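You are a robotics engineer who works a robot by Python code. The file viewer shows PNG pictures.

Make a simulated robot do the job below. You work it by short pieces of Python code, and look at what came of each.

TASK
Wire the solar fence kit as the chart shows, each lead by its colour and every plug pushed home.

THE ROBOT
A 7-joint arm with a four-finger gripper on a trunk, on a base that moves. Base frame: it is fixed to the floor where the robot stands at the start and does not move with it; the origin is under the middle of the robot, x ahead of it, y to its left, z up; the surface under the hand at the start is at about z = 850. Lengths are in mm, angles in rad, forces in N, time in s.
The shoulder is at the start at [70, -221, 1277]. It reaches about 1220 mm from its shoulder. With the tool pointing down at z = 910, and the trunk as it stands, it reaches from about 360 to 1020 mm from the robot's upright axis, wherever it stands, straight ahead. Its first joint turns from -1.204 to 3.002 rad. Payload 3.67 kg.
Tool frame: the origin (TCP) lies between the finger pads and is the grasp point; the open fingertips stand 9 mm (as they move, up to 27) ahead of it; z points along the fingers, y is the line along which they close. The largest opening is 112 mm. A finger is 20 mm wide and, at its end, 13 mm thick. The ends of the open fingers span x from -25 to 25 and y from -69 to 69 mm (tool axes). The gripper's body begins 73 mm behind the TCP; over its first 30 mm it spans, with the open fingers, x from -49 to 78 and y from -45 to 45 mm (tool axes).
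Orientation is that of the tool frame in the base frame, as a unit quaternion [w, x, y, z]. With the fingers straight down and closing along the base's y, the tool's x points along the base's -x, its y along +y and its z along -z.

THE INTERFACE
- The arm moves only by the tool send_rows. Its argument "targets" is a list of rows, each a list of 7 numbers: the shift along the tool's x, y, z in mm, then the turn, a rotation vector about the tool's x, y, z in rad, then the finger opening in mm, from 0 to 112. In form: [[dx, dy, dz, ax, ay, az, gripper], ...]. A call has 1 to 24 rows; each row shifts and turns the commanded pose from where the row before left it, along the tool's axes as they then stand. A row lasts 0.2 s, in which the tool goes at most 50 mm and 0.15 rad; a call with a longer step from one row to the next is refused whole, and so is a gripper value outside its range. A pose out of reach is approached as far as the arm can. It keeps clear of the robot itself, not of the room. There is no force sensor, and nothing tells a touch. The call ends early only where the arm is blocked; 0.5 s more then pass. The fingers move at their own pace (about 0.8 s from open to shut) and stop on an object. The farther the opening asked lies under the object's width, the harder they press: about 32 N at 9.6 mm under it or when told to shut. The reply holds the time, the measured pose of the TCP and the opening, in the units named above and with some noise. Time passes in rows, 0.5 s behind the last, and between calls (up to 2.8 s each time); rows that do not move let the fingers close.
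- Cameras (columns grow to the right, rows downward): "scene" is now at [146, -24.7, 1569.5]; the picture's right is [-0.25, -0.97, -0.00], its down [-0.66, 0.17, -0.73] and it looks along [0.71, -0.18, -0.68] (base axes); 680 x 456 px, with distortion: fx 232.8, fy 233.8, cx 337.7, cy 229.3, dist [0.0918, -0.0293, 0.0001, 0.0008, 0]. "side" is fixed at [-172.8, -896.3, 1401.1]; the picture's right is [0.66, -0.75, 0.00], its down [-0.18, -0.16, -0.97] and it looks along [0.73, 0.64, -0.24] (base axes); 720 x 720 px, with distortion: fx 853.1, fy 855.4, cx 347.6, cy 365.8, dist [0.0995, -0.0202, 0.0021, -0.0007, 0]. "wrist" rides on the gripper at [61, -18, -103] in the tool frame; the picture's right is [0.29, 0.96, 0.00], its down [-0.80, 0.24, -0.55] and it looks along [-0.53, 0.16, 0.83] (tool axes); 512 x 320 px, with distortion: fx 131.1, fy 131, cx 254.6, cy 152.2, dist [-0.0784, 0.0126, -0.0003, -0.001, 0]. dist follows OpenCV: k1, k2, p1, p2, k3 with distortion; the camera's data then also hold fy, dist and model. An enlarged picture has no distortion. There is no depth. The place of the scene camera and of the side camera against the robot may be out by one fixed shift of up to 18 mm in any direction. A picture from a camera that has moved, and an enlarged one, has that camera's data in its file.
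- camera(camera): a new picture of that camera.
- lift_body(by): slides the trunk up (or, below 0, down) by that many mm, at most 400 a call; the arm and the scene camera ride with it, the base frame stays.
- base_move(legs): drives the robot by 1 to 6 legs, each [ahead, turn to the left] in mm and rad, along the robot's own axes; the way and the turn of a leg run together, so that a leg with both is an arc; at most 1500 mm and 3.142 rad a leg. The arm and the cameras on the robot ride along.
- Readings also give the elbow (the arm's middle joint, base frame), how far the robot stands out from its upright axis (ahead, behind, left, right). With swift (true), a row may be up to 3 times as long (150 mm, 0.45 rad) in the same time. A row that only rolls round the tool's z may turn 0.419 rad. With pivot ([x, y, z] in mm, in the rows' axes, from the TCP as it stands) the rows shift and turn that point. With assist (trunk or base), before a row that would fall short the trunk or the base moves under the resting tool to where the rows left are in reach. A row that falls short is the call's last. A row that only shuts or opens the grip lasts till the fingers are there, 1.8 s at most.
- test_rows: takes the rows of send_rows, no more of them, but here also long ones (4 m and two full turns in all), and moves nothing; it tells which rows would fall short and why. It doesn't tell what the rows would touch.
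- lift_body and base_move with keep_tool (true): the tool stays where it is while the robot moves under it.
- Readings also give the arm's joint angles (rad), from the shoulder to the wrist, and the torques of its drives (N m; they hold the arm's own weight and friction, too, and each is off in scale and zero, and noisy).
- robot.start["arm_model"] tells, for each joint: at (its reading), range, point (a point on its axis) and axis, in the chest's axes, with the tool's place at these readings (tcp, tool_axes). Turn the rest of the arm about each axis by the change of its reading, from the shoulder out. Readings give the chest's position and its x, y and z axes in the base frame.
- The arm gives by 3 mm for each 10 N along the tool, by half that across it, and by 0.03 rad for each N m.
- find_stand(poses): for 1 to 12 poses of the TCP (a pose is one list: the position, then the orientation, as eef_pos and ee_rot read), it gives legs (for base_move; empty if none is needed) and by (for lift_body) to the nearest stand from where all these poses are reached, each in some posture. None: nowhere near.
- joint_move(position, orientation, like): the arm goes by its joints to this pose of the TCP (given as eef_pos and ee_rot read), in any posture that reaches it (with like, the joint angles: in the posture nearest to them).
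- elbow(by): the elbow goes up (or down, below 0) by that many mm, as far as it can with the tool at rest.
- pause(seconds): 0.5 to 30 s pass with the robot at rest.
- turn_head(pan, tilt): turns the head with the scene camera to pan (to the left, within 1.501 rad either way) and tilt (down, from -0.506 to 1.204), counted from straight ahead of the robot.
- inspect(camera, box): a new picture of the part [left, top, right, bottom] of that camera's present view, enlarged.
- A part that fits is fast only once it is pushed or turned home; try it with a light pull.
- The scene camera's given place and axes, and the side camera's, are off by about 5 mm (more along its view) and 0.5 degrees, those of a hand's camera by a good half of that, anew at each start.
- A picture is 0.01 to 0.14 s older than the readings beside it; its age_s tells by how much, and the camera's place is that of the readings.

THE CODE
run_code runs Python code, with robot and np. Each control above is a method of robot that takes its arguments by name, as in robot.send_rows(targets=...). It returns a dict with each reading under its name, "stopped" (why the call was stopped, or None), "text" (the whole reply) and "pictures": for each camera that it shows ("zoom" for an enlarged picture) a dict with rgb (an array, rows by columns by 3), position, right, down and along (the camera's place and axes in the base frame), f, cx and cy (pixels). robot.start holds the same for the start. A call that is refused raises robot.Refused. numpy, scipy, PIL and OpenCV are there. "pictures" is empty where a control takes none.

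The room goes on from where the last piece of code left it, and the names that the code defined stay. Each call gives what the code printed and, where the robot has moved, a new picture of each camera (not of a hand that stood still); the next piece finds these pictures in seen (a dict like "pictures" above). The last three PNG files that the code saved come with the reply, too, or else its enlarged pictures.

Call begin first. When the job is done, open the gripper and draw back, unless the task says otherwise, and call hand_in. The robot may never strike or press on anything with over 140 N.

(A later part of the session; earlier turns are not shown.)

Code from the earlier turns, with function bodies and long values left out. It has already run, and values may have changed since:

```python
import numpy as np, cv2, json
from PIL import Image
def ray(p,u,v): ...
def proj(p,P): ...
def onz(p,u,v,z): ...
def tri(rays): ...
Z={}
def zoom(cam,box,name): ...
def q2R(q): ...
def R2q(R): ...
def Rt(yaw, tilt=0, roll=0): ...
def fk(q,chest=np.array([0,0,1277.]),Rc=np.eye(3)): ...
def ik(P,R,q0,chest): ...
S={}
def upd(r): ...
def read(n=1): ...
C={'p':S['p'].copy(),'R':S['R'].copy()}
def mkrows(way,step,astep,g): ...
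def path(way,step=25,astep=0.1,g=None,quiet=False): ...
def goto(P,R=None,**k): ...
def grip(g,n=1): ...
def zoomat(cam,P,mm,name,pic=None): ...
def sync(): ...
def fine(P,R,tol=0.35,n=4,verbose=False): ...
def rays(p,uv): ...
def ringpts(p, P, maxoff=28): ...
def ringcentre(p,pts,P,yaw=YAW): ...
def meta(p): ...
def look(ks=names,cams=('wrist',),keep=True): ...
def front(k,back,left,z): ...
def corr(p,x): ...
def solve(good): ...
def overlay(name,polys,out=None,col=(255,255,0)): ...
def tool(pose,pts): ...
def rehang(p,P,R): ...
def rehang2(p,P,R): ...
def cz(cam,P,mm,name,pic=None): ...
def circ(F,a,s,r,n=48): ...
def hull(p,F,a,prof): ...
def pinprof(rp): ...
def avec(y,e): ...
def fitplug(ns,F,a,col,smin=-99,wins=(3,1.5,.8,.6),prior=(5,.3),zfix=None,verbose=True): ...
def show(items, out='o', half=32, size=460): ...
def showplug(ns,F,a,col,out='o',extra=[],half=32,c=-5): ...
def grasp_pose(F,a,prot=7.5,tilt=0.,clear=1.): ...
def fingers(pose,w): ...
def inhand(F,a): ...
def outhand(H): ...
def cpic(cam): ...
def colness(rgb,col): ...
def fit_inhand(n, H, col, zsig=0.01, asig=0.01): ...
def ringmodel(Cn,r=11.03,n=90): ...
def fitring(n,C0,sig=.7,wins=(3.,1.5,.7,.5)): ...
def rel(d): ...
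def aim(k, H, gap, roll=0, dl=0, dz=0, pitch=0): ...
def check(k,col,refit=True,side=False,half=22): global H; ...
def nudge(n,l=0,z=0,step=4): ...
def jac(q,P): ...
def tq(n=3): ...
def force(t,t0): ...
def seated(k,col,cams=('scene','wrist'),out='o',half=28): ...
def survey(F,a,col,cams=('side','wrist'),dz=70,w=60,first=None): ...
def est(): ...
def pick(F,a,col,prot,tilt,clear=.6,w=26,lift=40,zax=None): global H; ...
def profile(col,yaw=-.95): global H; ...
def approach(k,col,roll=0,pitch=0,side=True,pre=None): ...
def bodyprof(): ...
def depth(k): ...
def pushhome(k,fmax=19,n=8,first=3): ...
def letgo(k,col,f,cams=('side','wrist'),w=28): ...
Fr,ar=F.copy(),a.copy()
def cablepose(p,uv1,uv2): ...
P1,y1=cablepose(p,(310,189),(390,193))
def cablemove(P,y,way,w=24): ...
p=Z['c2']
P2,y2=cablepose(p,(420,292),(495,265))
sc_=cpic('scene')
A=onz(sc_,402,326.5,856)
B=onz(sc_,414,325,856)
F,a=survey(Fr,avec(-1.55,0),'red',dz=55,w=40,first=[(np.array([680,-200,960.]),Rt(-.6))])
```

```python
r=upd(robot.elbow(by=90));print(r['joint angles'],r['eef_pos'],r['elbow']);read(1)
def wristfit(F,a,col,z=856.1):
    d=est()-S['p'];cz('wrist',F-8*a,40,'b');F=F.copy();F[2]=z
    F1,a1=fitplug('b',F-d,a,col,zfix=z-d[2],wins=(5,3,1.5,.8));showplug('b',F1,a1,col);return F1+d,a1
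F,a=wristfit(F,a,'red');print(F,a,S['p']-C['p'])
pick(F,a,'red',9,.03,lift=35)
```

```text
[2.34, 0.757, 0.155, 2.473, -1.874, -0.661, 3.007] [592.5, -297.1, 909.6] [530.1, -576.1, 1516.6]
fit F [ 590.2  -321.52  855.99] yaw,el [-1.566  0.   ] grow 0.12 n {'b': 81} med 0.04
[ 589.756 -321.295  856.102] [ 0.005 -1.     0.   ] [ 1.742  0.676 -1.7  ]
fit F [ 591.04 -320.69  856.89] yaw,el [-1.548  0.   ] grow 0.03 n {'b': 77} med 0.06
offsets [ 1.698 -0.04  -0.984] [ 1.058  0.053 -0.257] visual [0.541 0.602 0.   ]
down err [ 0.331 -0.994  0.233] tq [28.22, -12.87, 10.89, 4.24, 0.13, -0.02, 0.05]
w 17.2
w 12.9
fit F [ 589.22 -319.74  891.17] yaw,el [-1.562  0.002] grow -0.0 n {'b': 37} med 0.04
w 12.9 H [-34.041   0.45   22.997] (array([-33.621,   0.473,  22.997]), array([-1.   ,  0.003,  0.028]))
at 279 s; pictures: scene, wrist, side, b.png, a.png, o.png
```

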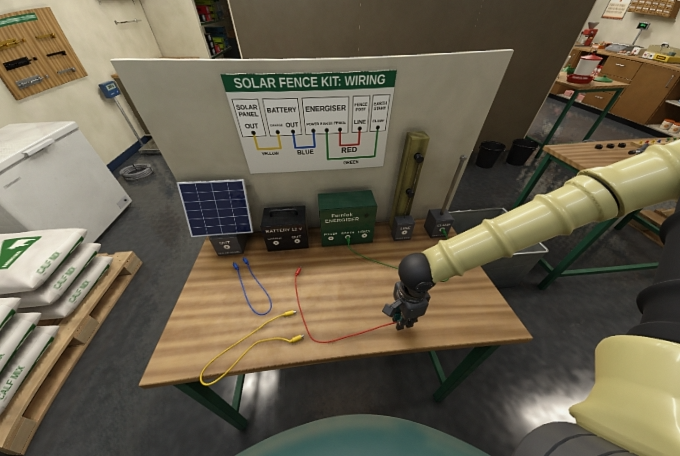

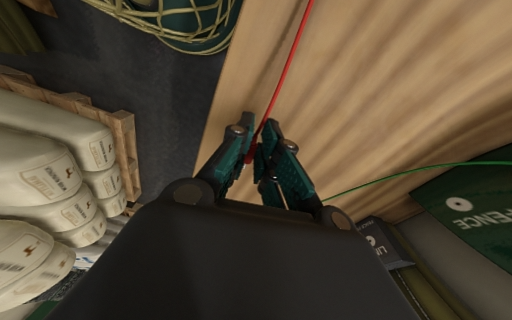

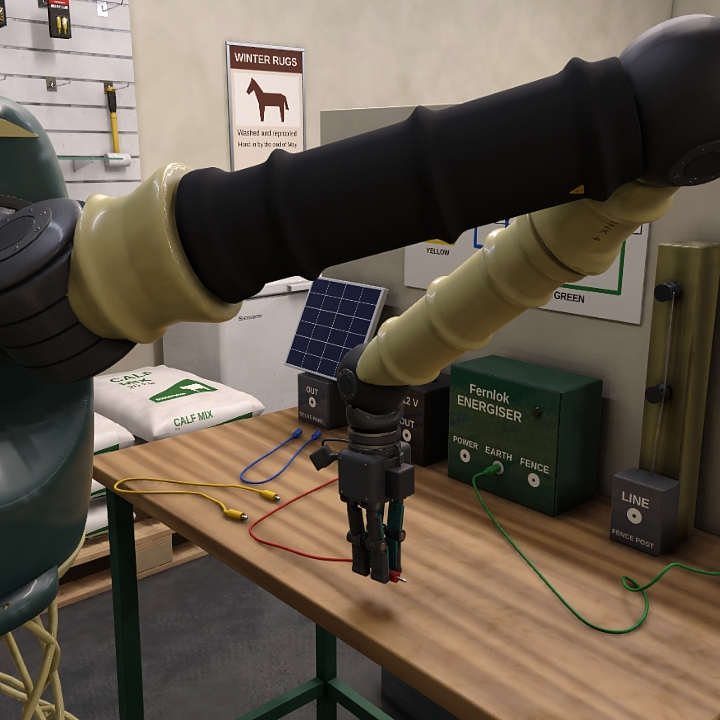

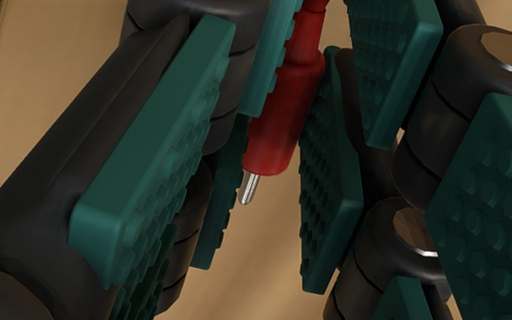

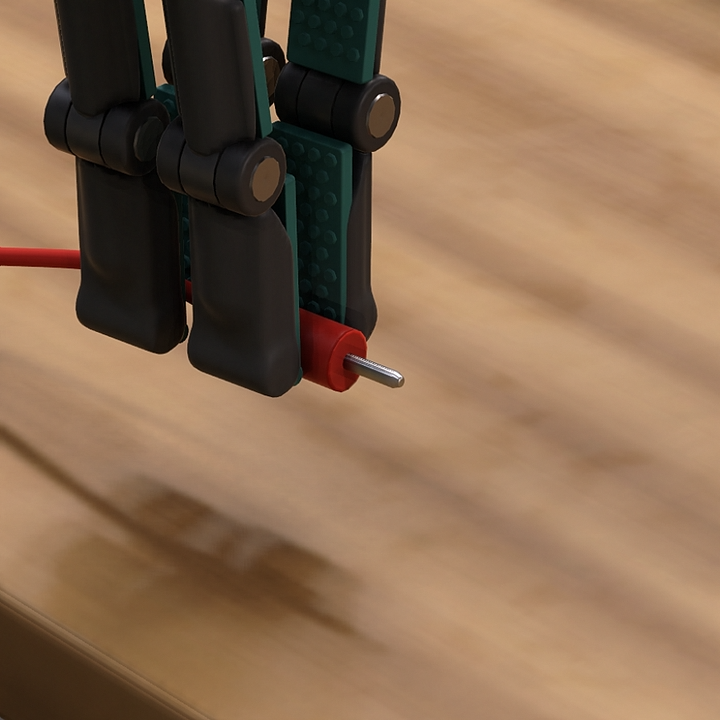

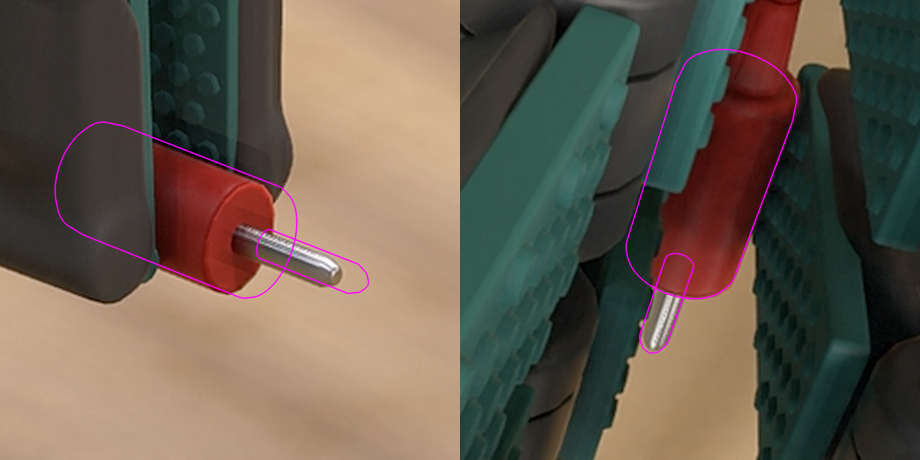

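```python
path([(np.array([640,-300,950.]),Rt(-1.2,.03)),(np.array([720,-340,1010.]),Rt(-1.0,.03))],step=15,astep=.08)
r=upd(robot.elbow(by=110));print(r['joint angles'],r['elbow'])
path([(np.array([820,-410,1000.]),Rt(-.95,.03)),(np.array([835,-420,950.]),Rt(-.95,.03))],step=15,astep=.08)
H1=profile('red')
```

```text
at [ 720.  -339.  1009.6] err [ 0.   1.  -0.4] [-0.003 -0.002  0.   ] w 12.9 q [2.426, 0.981, 0.415, 2.243, -1.473, -1.023, 1.977] chest [159.7, -2.1, 1276.9]
[2.541, 0.716, 0.164, 2.241, -1.314, -0.728, 1.911] [480.0, -559.5, 1583.1]
at [ 837.2 -420.8  947.7] err [ 2.2 -0.8 -2.3] [-0.004 -0.002  0.001] w 12.9 q [2.314, 0.759, 0.239, 1.899, -1.215, -0.75, 1.58] chest [160.1, -1.8, 1277.7]
fit F [ 855.77 -446.52  927.69] yaw,el [-0.947  0.006] grow 0.15 n {'a': 19, 'b': 34} med 0.09
was (array([-33.621,   0.473,  22.997]), array([-1.   ,  0.003,  0.028])) now (array([-31.331,  -0.073,  21.463]), array([-1.   , -0.   ,  0.027]))
at 287 s; pictures: scene, wrist, side, a.png, b.png, o.png
```

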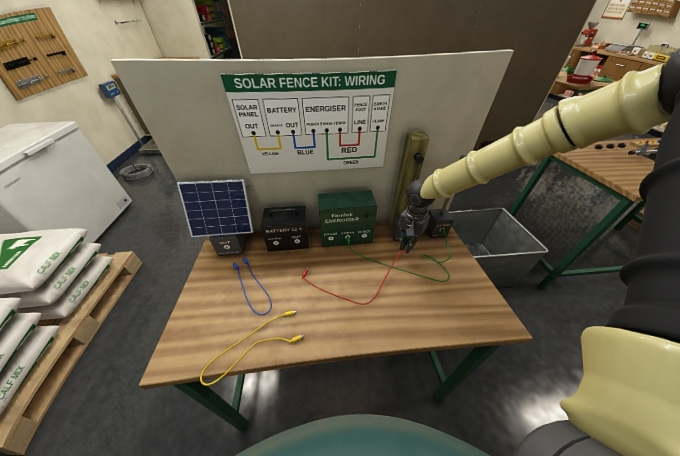

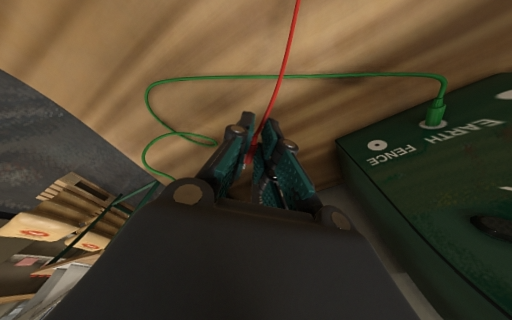

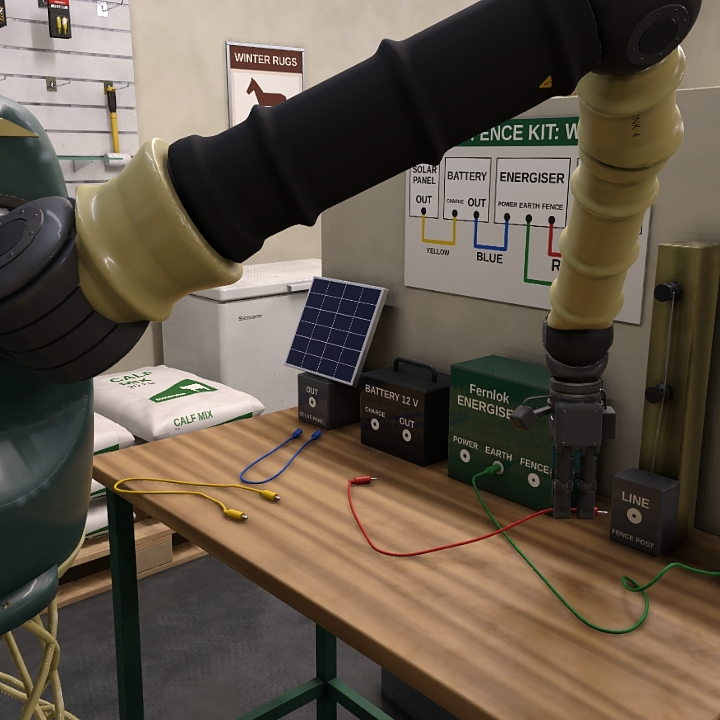

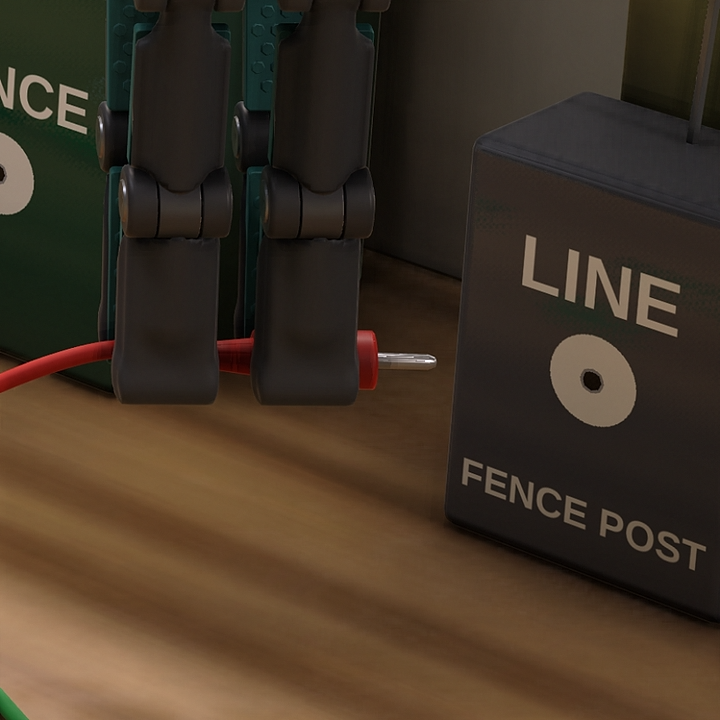

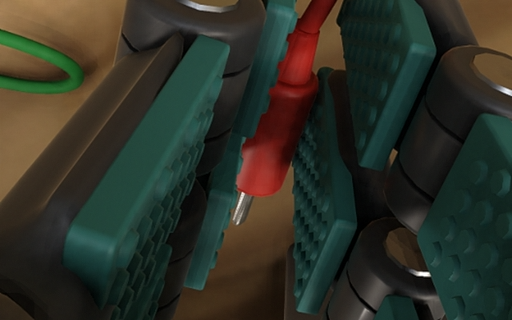

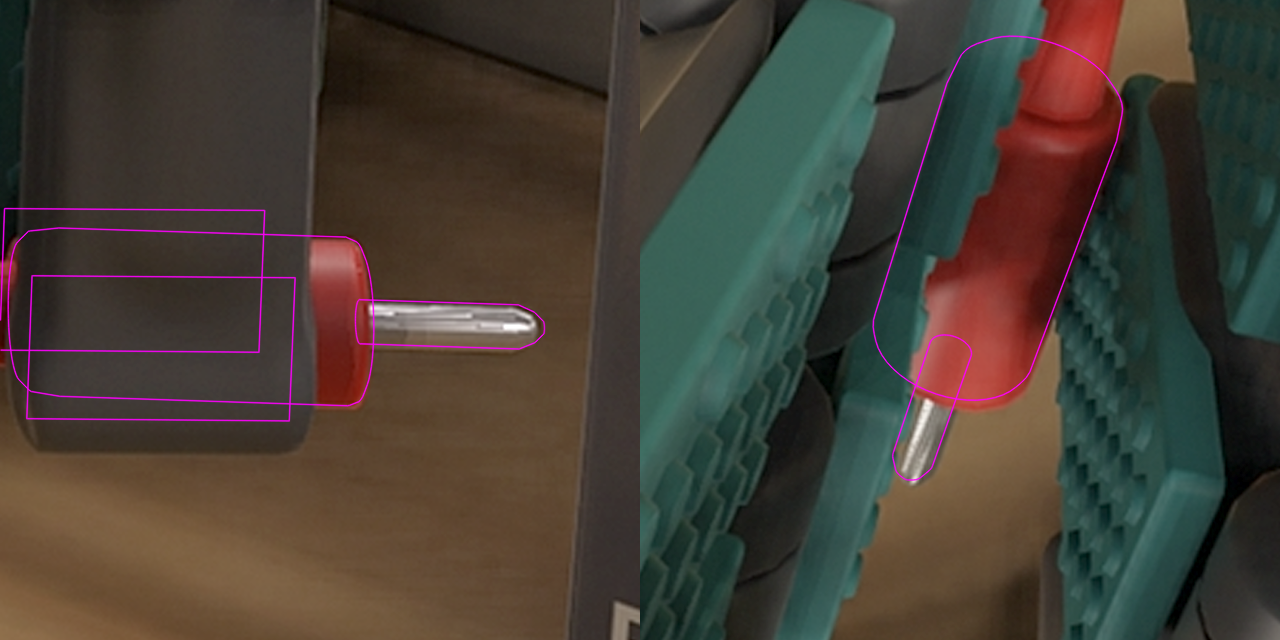

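```python
H=(np.array([-32.8,.4,22.2]),np.array([-.9996,0,.028]));H=fit_inhand('b',H,'red');print(H)
e=approach('line','red',pre=[(np.array([825,-430,945.]),Rt(-.5,.03))]);t0=tq(4)
```

```text
fit F [ 856.95 -447.64  927.28] yaw,el [-0.943  0.007] grow -0.01 n {'b': 36} med 0.08
(array([-33.132,   0.271,  22.2  ]), array([-1.   ,  0.004,  0.026]))
at [ 869.3 -454.1  919.2] err [ 2.169 -0.535 -1.449] [-0.006 -0.001 -0.002] w 12.9 q [2.199, 0.853, 0.353, 1.778, -1.253, -0.815, 0.698] chest [160.0, -1.2, 1275.7]
camalt(n,l,z) [-0.038 -0.732 -0.649] ring-SK [-0.18   0.433  0.61 ] 59 
TIP-RING (n,l,z) [-21.674  -0.717  -1.647] axis [ 1.    -0.002  0.002]
moved [9.435 1.123 2.   ] S-C [ 1.856  0.505 -0.466] w 12.9 tq [42.36, -16.21, 13.96, -4.42, 0.0, -0.07, 0.17]
camalt(n,l,z) [-0.023 -0.018 -1.324] ring-SK [-0.529  0.175  1.098] 52 
TIP-RING (n,l,z) [-11.893   0.708  -0.142] axis [ 1.    -0.002  0.002]
moved [ 7.676 -1.446 -0.3  ] S-C [ 1.639 -0.446 -0.866] w 12.9 tq [42.34, -15.66, 14.88, -5.09, 0.18, -0.18, 0.15]
camalt(n,l,z) [-1.55   0.07  -0.924] ring-SK [ 0.224 -0.166  1.144] 46 
TIP-RING (n,l,z) [-4.97  -0.398 -0.488] axis [ 1.    -0.002  0.002]
at 296 s; pictures: scene, wrist, side, b.png, a.png, o.png
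```

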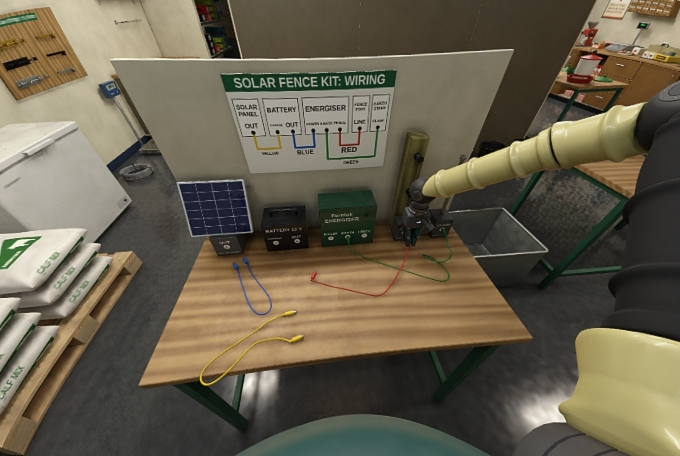

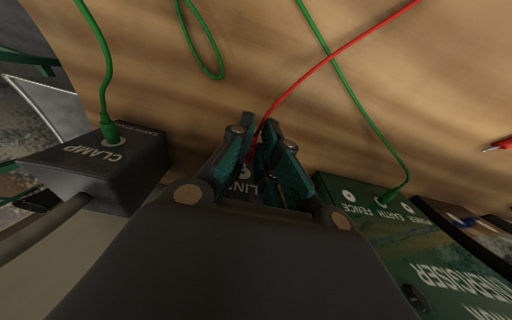

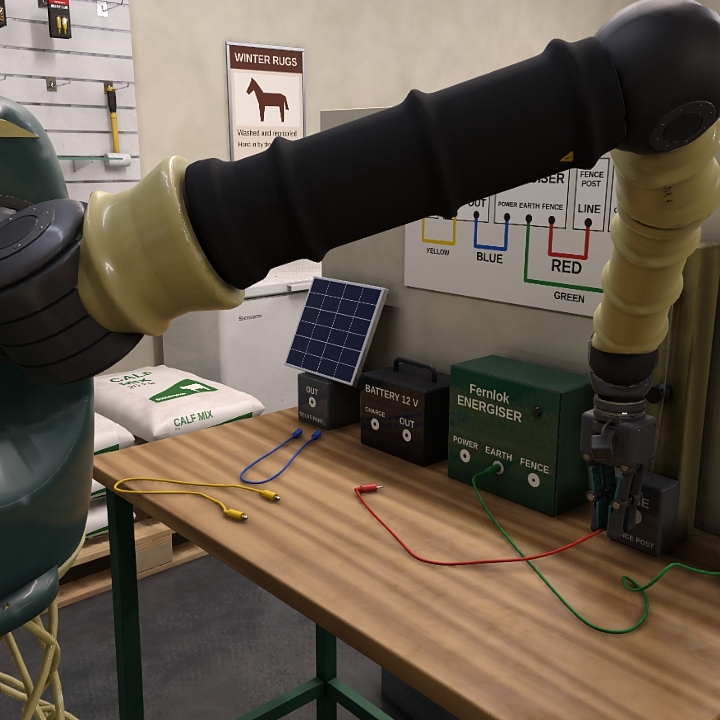

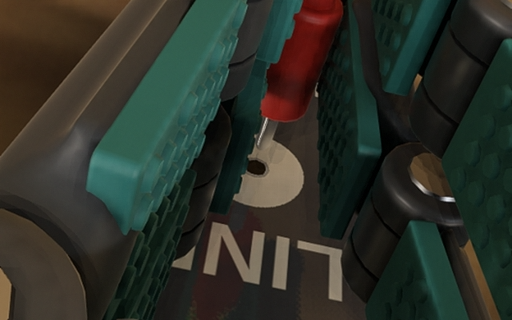

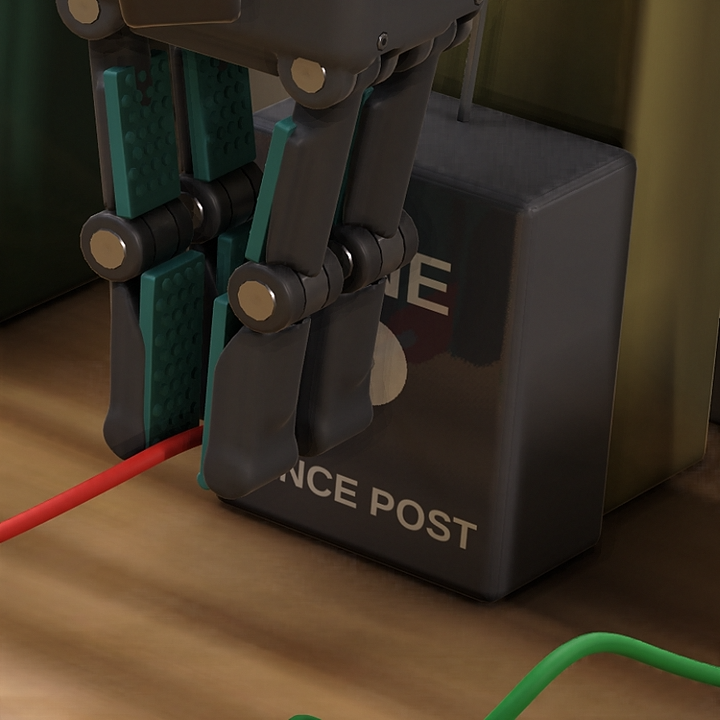

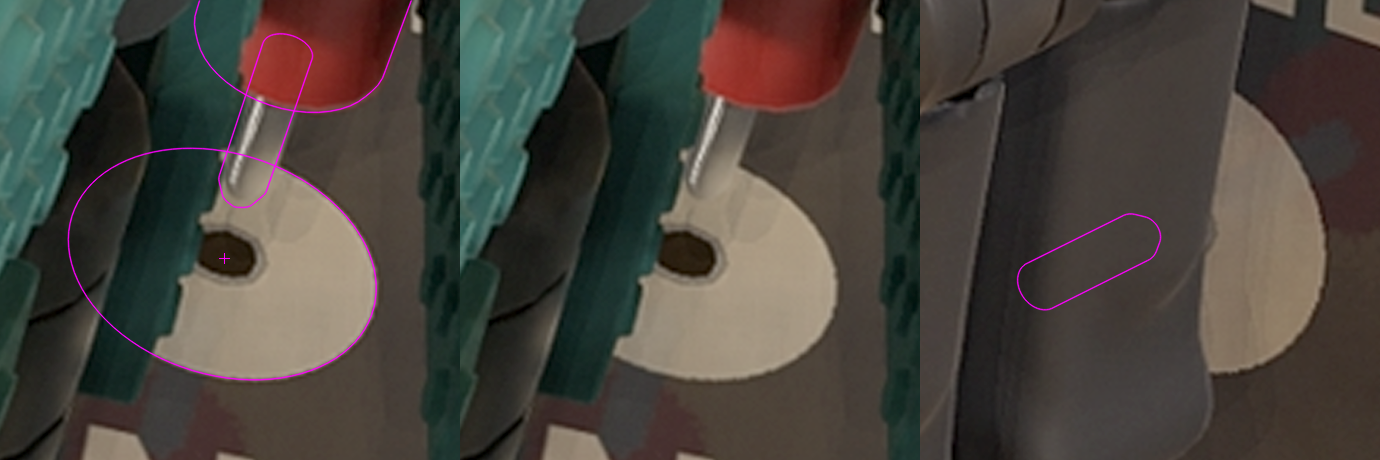

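```python
def enter(k,col,e,to=5.5):
    nudge(-.8-e[0],-e[1]*.5,-e[2]*.5,step=2);e=check(k,col,refit=False,half=16)
    for i in range(3):
        if abs(e[1])<.7 and abs(e[2])<.8: break
        nudge(0,-e[1]*.6,-e[2]*.6);e=check(k,col,refit=False,half=16)
    Image.open('o.png').save('o1.png')
    nudge(3.8-e[0],-e[1]*.4,-e[2]*.4,step=1.2);f=force(tq(2),t0)[0];print('F',f)
    if f[0]<6.5 and to>3.8: nudge(to-3.8+1,0,0,step=1.2);f=force(tq(2),t0)[0];print('F',f)
    e=check(k,col,refit=False,half=16);return e,f
e,f=enter('line','red',e)
```

```text
moved [ 4.514  0.937 -0.1  ] S-C [ 1.969  0.391 -1.209] w 12.9 tq [42.98, -15.19, 14.15, -3.91, -0.04, -0.12, 0.05]
camalt(n,l,z) [-0.872 -0.441 -0.924] ring-SK [0.061 0.005 0.913] 43 
TIP-RING (n,l,z) [-0.307  0.467 -0.356] axis [ 1.    -0.002  0.002]
moved [3.607 0.204 0.1  ] S-C [ 1.468  0.781 -1.252] w 12.9 tq [44.08, -16.35, 15.64, -5.35, 0.14, 0.26, 0.06]
F [1.211 1.285 2.175]
moved [ 2.104 -1.32  -0.2  ] S-C [ 0.872 -0.539 -1.452] w 12.9 tq [46.37, -15.73, 15.64, -7.65, -0.49, 0.3, 0.08]
F [ 3.824 -2.352  4.648]
camalt(n,l,z) [-0.116  0.051  0.851] ring-SK [ 0.021 -0.4    0.728] 36 
TIP-RING (n,l,z) [ 5.496 -0.043 -0.653] axis [ 1.     0.006 -0.006]
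at 301 s; pictures: scene, wrist, side, o1.png, b.png, o.png
```

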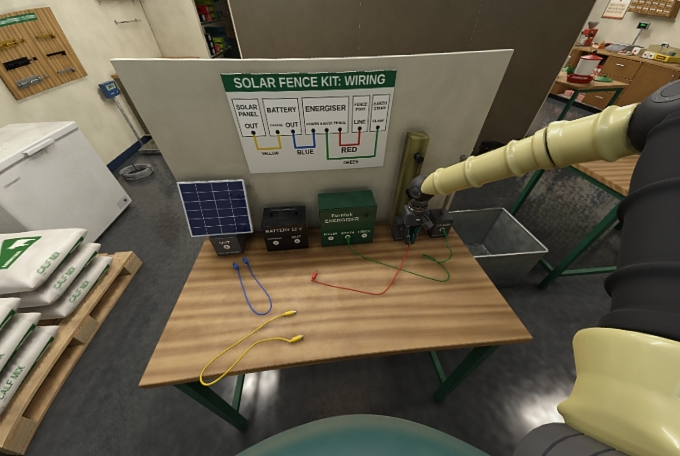

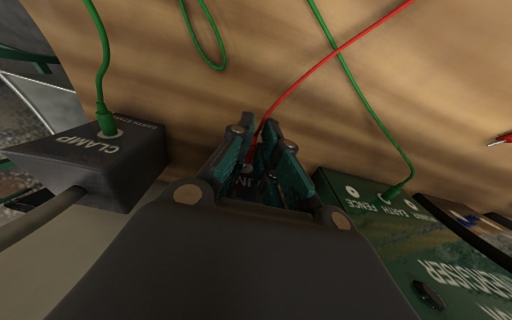

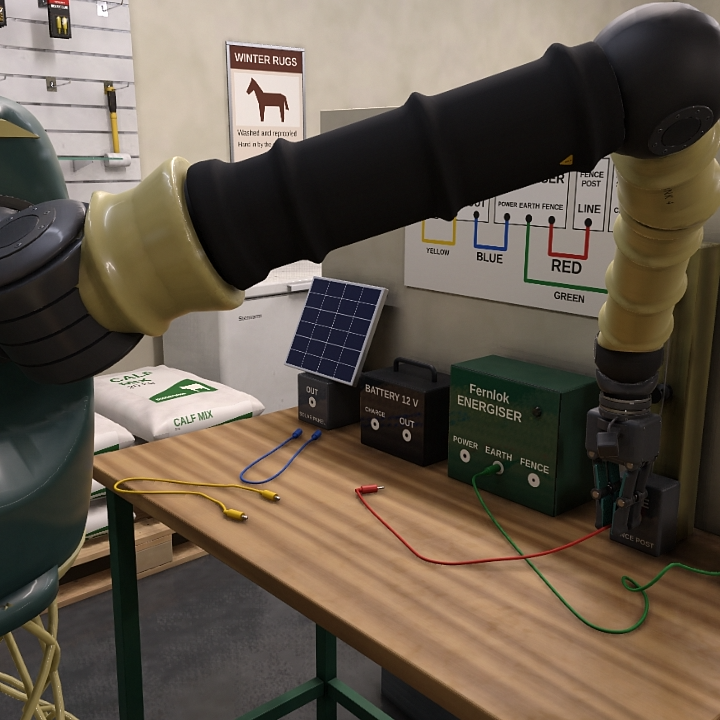

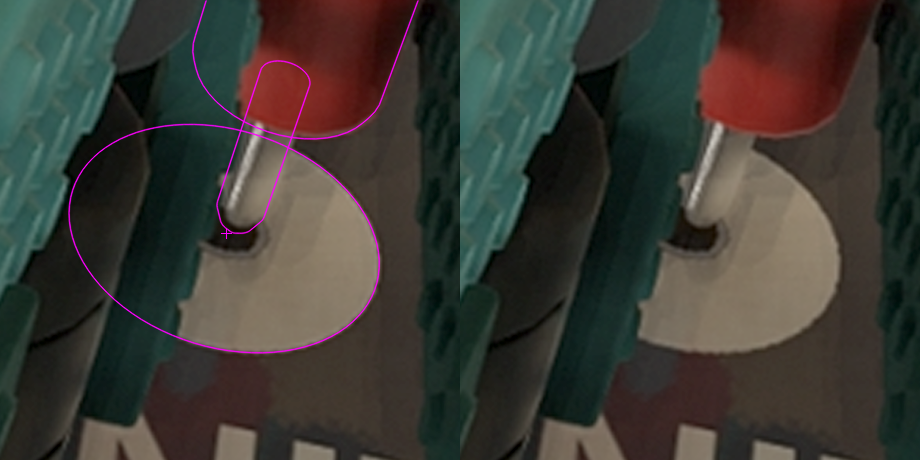

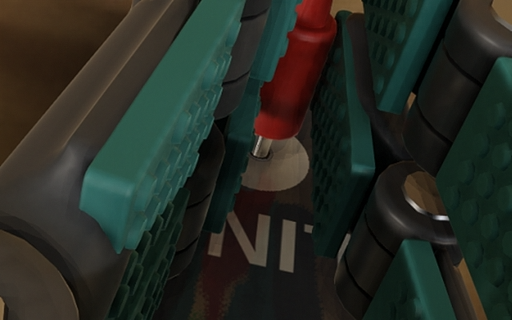

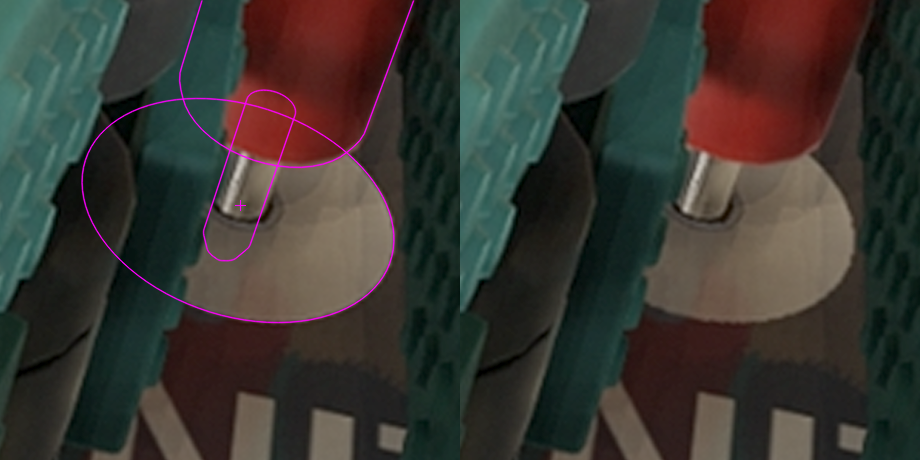

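```python
nudge(2,.3,-.5,step=1);f=pushhome('line',n=9);e=check('line','red',refit=False,half=16)
```

```text
moved [1.897 0.872 0.8  ] S-C [ 0.995 -0.137 -0.152] w 12.9 tq [44.07, -16.03, 15.82, -5.52, -0.15, 0.6, 0.15]
depth [ 8.6 -0.6 -0.1] F [5.9 1.1 1. ] res [ 1.   1.1 -0.5  0.4 -0.   0.  -0. ] 12.9
depth [ 9.6 -0.3  0.4] F [8.  0.7 0.6] res [ 0.5  0.3 -0.2  0.3 -0.   0.  -0. ] 12.9
depth [11.6 -0.6  1.4] F [11.8  0.4  0.3] res [ 0.9  1.2 -0.4  0.4 -0.   0.  -0.1] 12.9
depth [13.1 -0.5 -0.6] F [8.3 2.3 1.2] res [ 0.4 -0.1 -0.3  0.   0.   0.   0. ] 12.9
depth [14.4  0.4  0.5] F [11.9  2.3 -0.7] res [ 0.7  1.  -0.4  0.2  0.   0.   0. ] 12.9
depth [15.3 -0.1  0.6] F [19.2  0.9 -1.1] res [ 0.9  0.8 -0.3  0.6 -0.1  0.   0. ] 12.9
camalt(n,l,z) [ 0.663 -1.643 -0.5  ] ring-SK [ 0.082 -1.311  1.033] 14 
TIP-RING (n,l,z) [14.876  2.064 -0.145] axis [ 1.    -0.    -0.008]
at 311 s; pictures: scene, wrist, side, b.png, o.png
```

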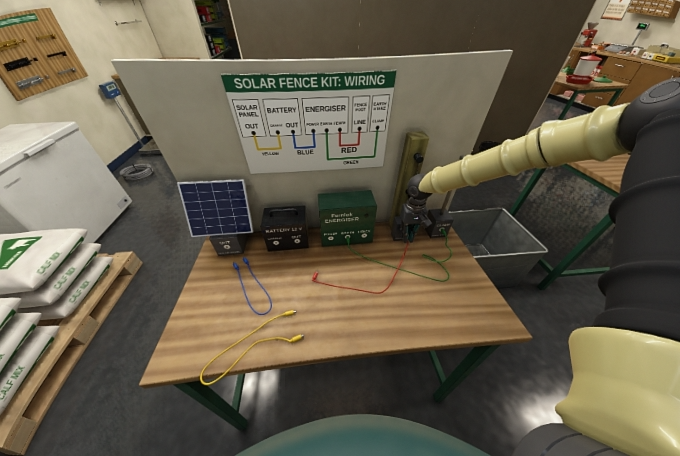

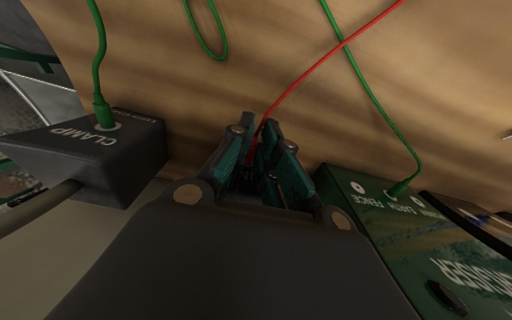

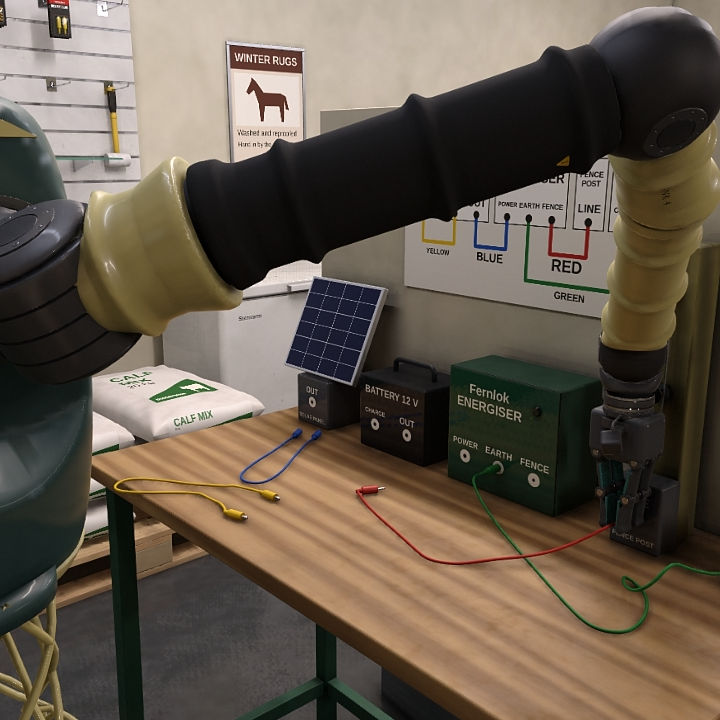

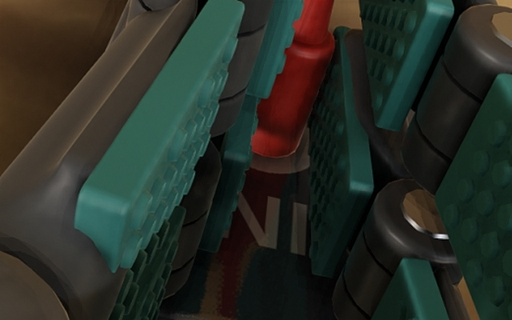

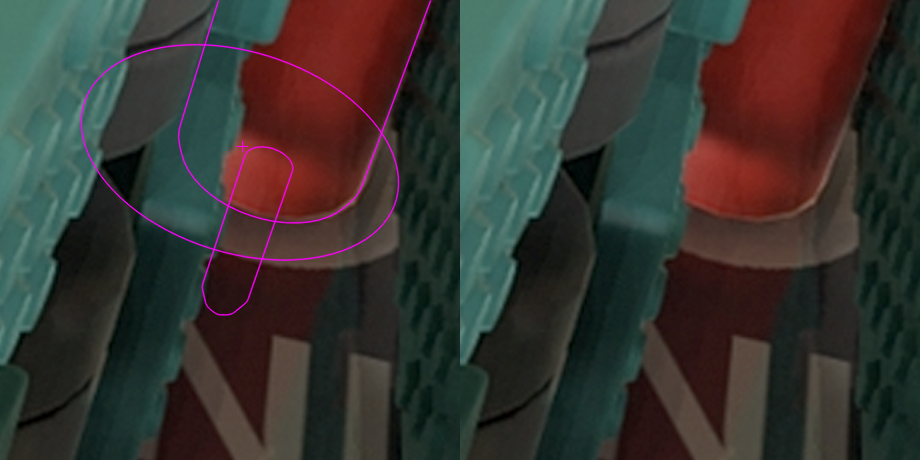

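```python
letgo('line','red',f)
sc_=cpic('scene');A=onz(sc_,315,277,856);print(A);cz('scene',A,100,'c');cz('side',A,80,'a')
```

```text
pull [-5.4  2.3  1.2] [14.4  0.3  0.5]
w 27.7
at [ 873.3 -451.7  994.2] err [ 2.102  2.033 -2.526] [-0.003 -0.008 -0.   ] w 27.7 q [2.325, 0.876, 0.36, 1.803, -1.204, -0.923, 0.668] chest [159.6, -0.0, 1276.4]
[839.423 -62.411 856.   ]
at 317 s; pictures: scene, wrist, side, o.png, c.png, a.png
```

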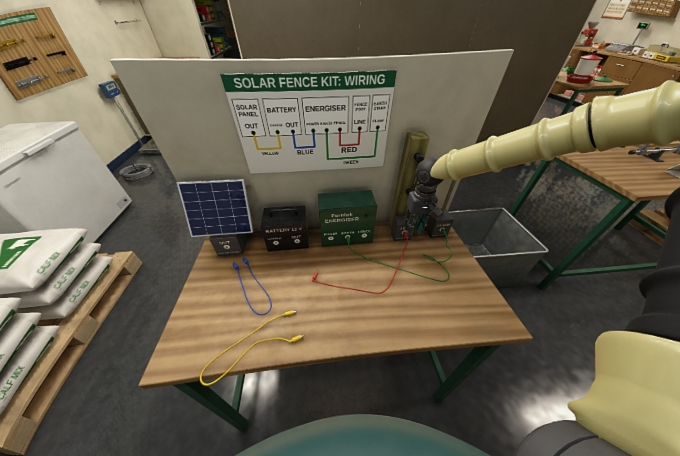

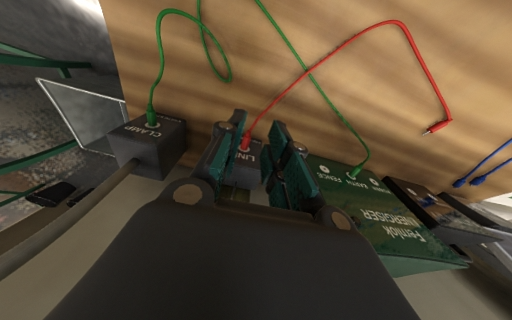

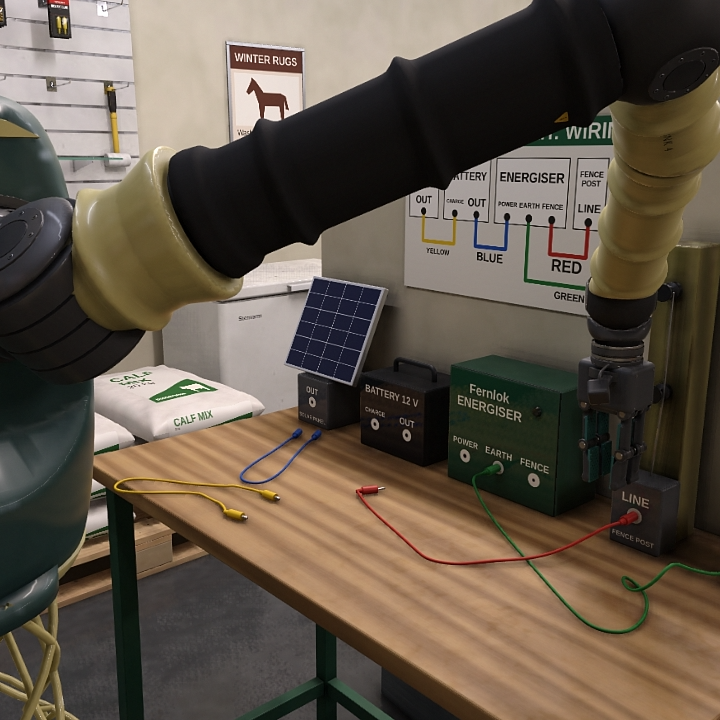

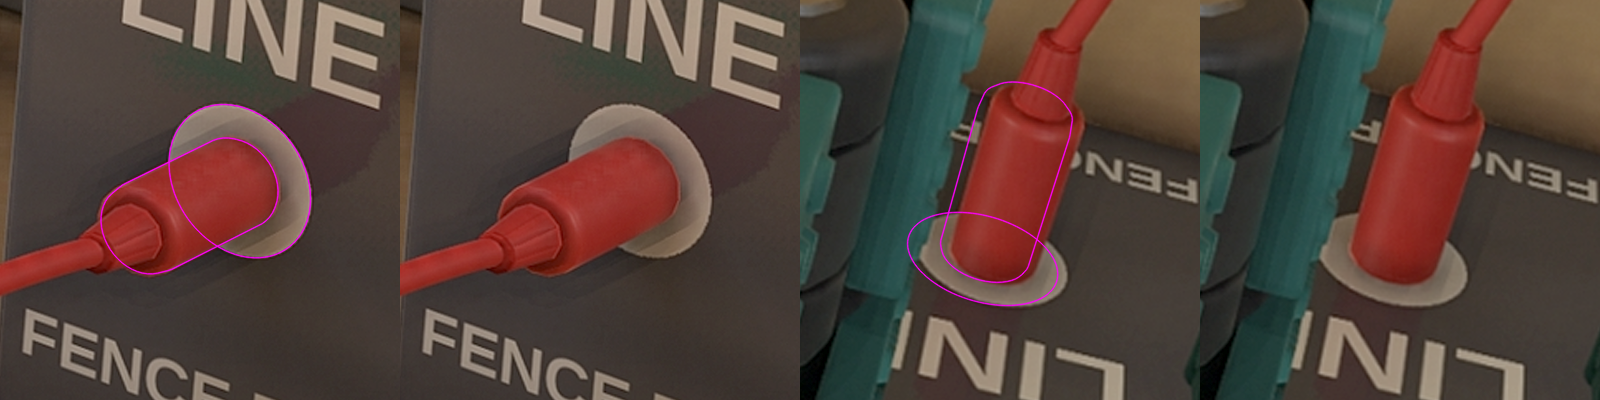

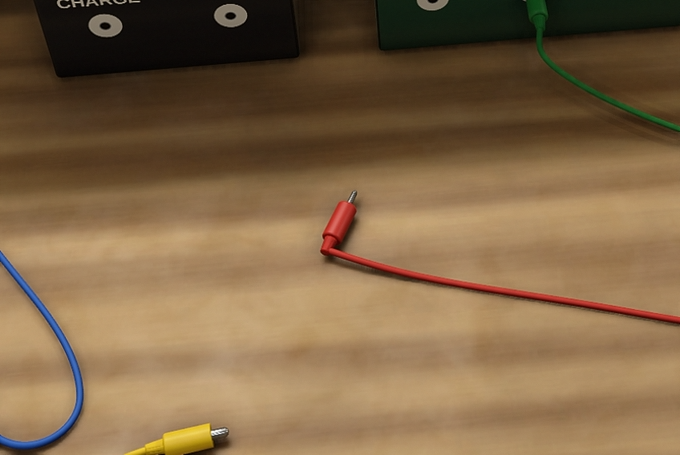

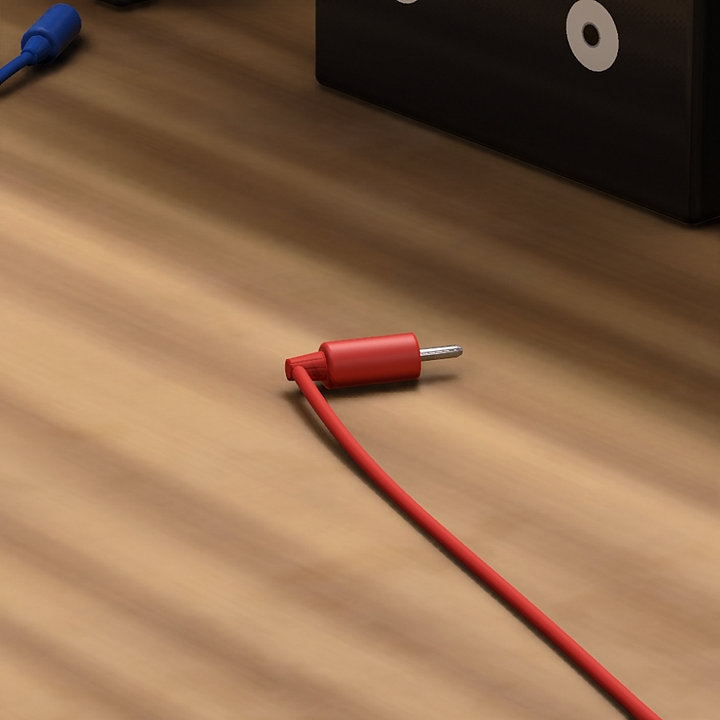

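```python
tip,_=tri([ray(Z['c'],355,192),ray(Z['a'],463,351)]);tail,_=tri([ray(Z['c'],326,252),ray(Z['a'],287,369)]);print(tip,tail)
a=tip-tail;a[2]=0;a/=np.linalg.norm(a);F=tip-14*a;F[2]=856.1
cab=[onz(Z['c'],*uv,z) for uv,z in[((329,252),856),((350,259),855),((380,268),854)]]
lat=np.array([-a[1],a[0],0]);print([(round((c-F)@a,1),round((c-F)@lat,1)) for c in cab])
goto([800,-300,1010],Rt(-.3),step=25);r=upd(robot.elbow(by=130));print(r['joint angles'],r['elbow'])
F,a=survey(F,a,'red',w=40)
```

```text
[866.013 -77.986 855.685] [823.356 -51.708 857.109]
[(np.float64(-33.9), np.float64(-1.3)), (np.float64(-34.3), np.float64(-15.2)), (np.float64(-34.3), np.float64(-34.8))]
at [ 801.1 -300.3 1009.2] err [ 1.1 -0.3 -0.8] [-0.004 -0.001  0.009] w 27.7 q [2.374, 0.707, 0.387, 2.061, -1.218, -0.841, 1.148] chest [159.6, -0.5, 1275.9]
[2.475, 0.166, -0.045, 2.061, -0.264, -0.415, 0.4] [575.6, -309.2, 1656.1]
at [834.1 -59.3 922.1] err [ 1.292 -1.77  -4.   ] [-0.008  0.     0.001] w 39.5 q [2.283, -0.223, 0.161, 1.904, 0.042, -0.363, 0.784] chest [160.7, -2.4, 1278.1]
fit F [854.84 -70.18 855.74] yaw,el [-0.569  0.001] grow 0.02 n {'a': 81, 'b': 79} med 0.05
fit F [854.81 -70.17 855.73] yaw,el [-0.571  0.001] grow 0.02 n {'a': 80, 'b': 72} med 0.05
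at 324 s; pictures: scene, wrist, side, a.png, b.png, o.png
```

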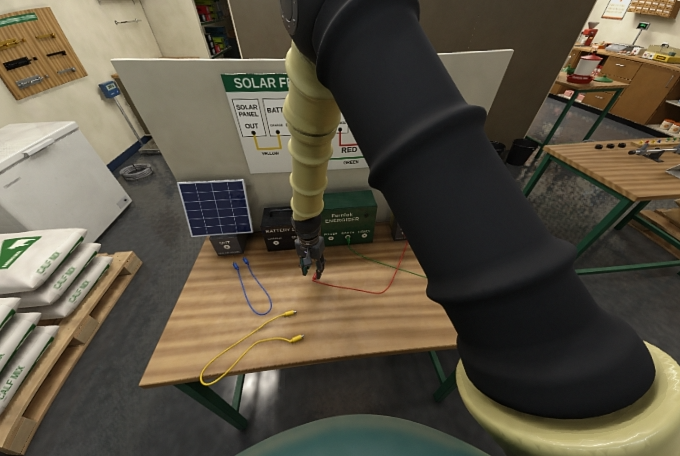

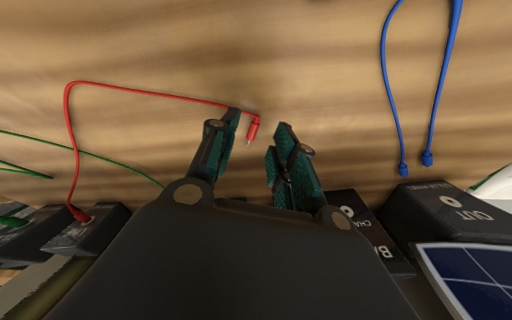

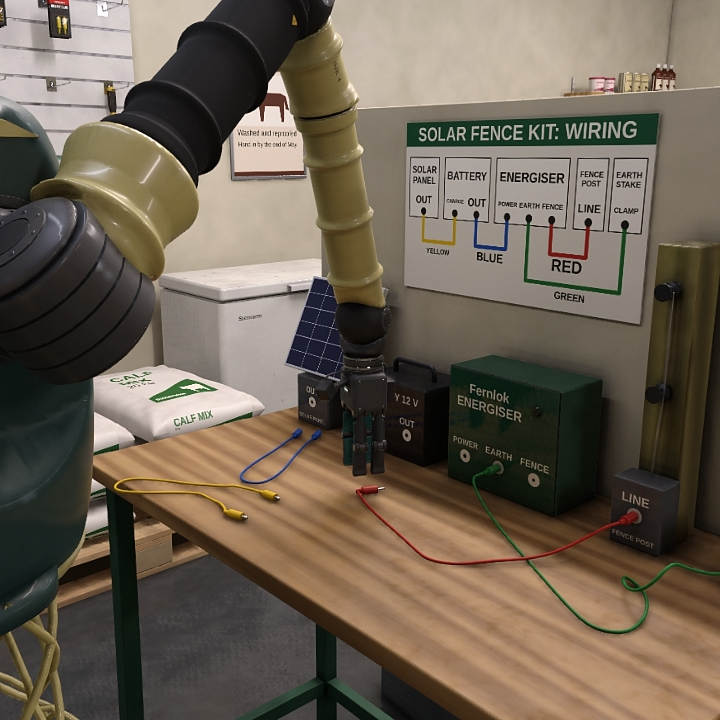

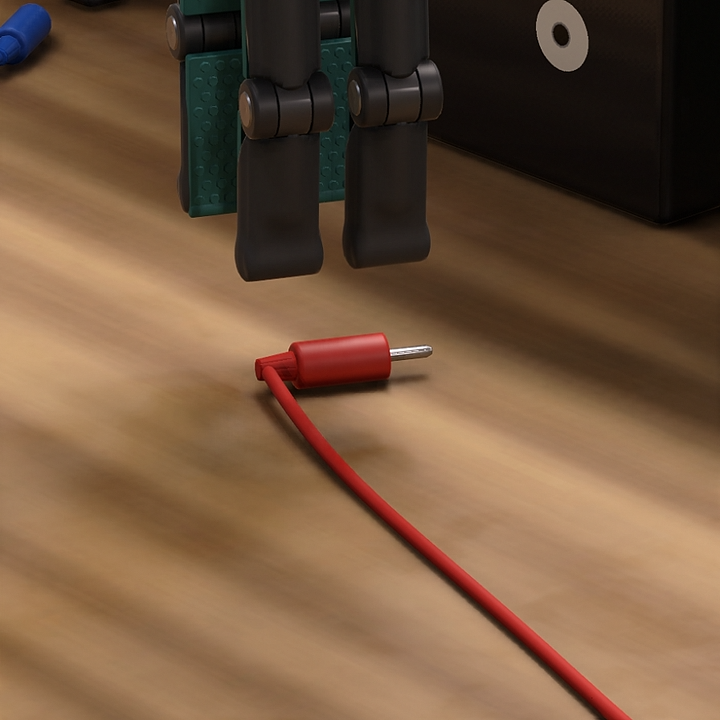

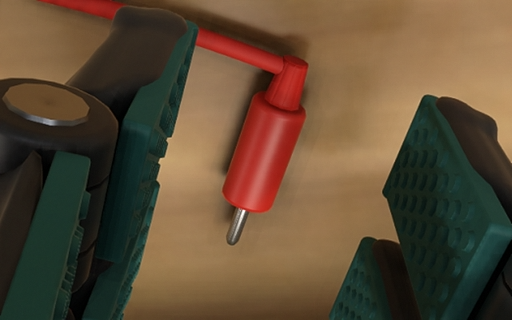

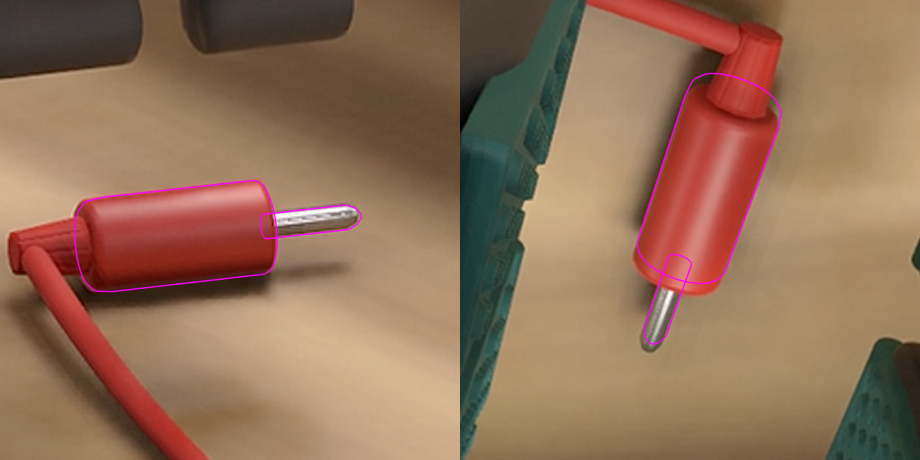

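```python
F[2]=856.1;a=avec(-.571,0);pick(F,a,'red',9,.03,w=24)
Image.open('o.png').save('o1.png');H1=profile('red')
```

```text
fit F [854.6  -71.69 856.82] yaw,el [-0.572  0.001] grow 0.19 n {'b': 78} med 0.06
offsets [ 0.849 -0.276 -2.692] [-0.157  0.281 -3.276] visual [-0.354 -1.56   0.   ]
down err [ 1.099 -1.276  0.208] tq [45.81, 8.54, -0.52, -4.95, 0.28, -0.11, 0.12]
w 16.4
w 12.6
fit F [854.11 -69.57 897.55] yaw,el [-0.561  0.008] grow 0.05 n {'b': 38} med 0.08
w 12.6 H [-33.936   0.45   22.872] (array([-33.583,   0.615,  22.872]), array([-1.   ,  0.005,  0.027]))
fit F [853.85 -68.14 897.86] yaw,el [-0.527  0.011] grow -0.13 n {'a': 7, 'b': 6} med 0.08
was (array([-33.583,   0.615,  22.872]), array([-1.   ,  0.005,  0.027])) now (array([-32.255,   1.575,  21.968]), array([-0.999,  0.039,  0.023]))
at 331 s; pictures: scene, wrist, side, a.png, b.png, o.png
```

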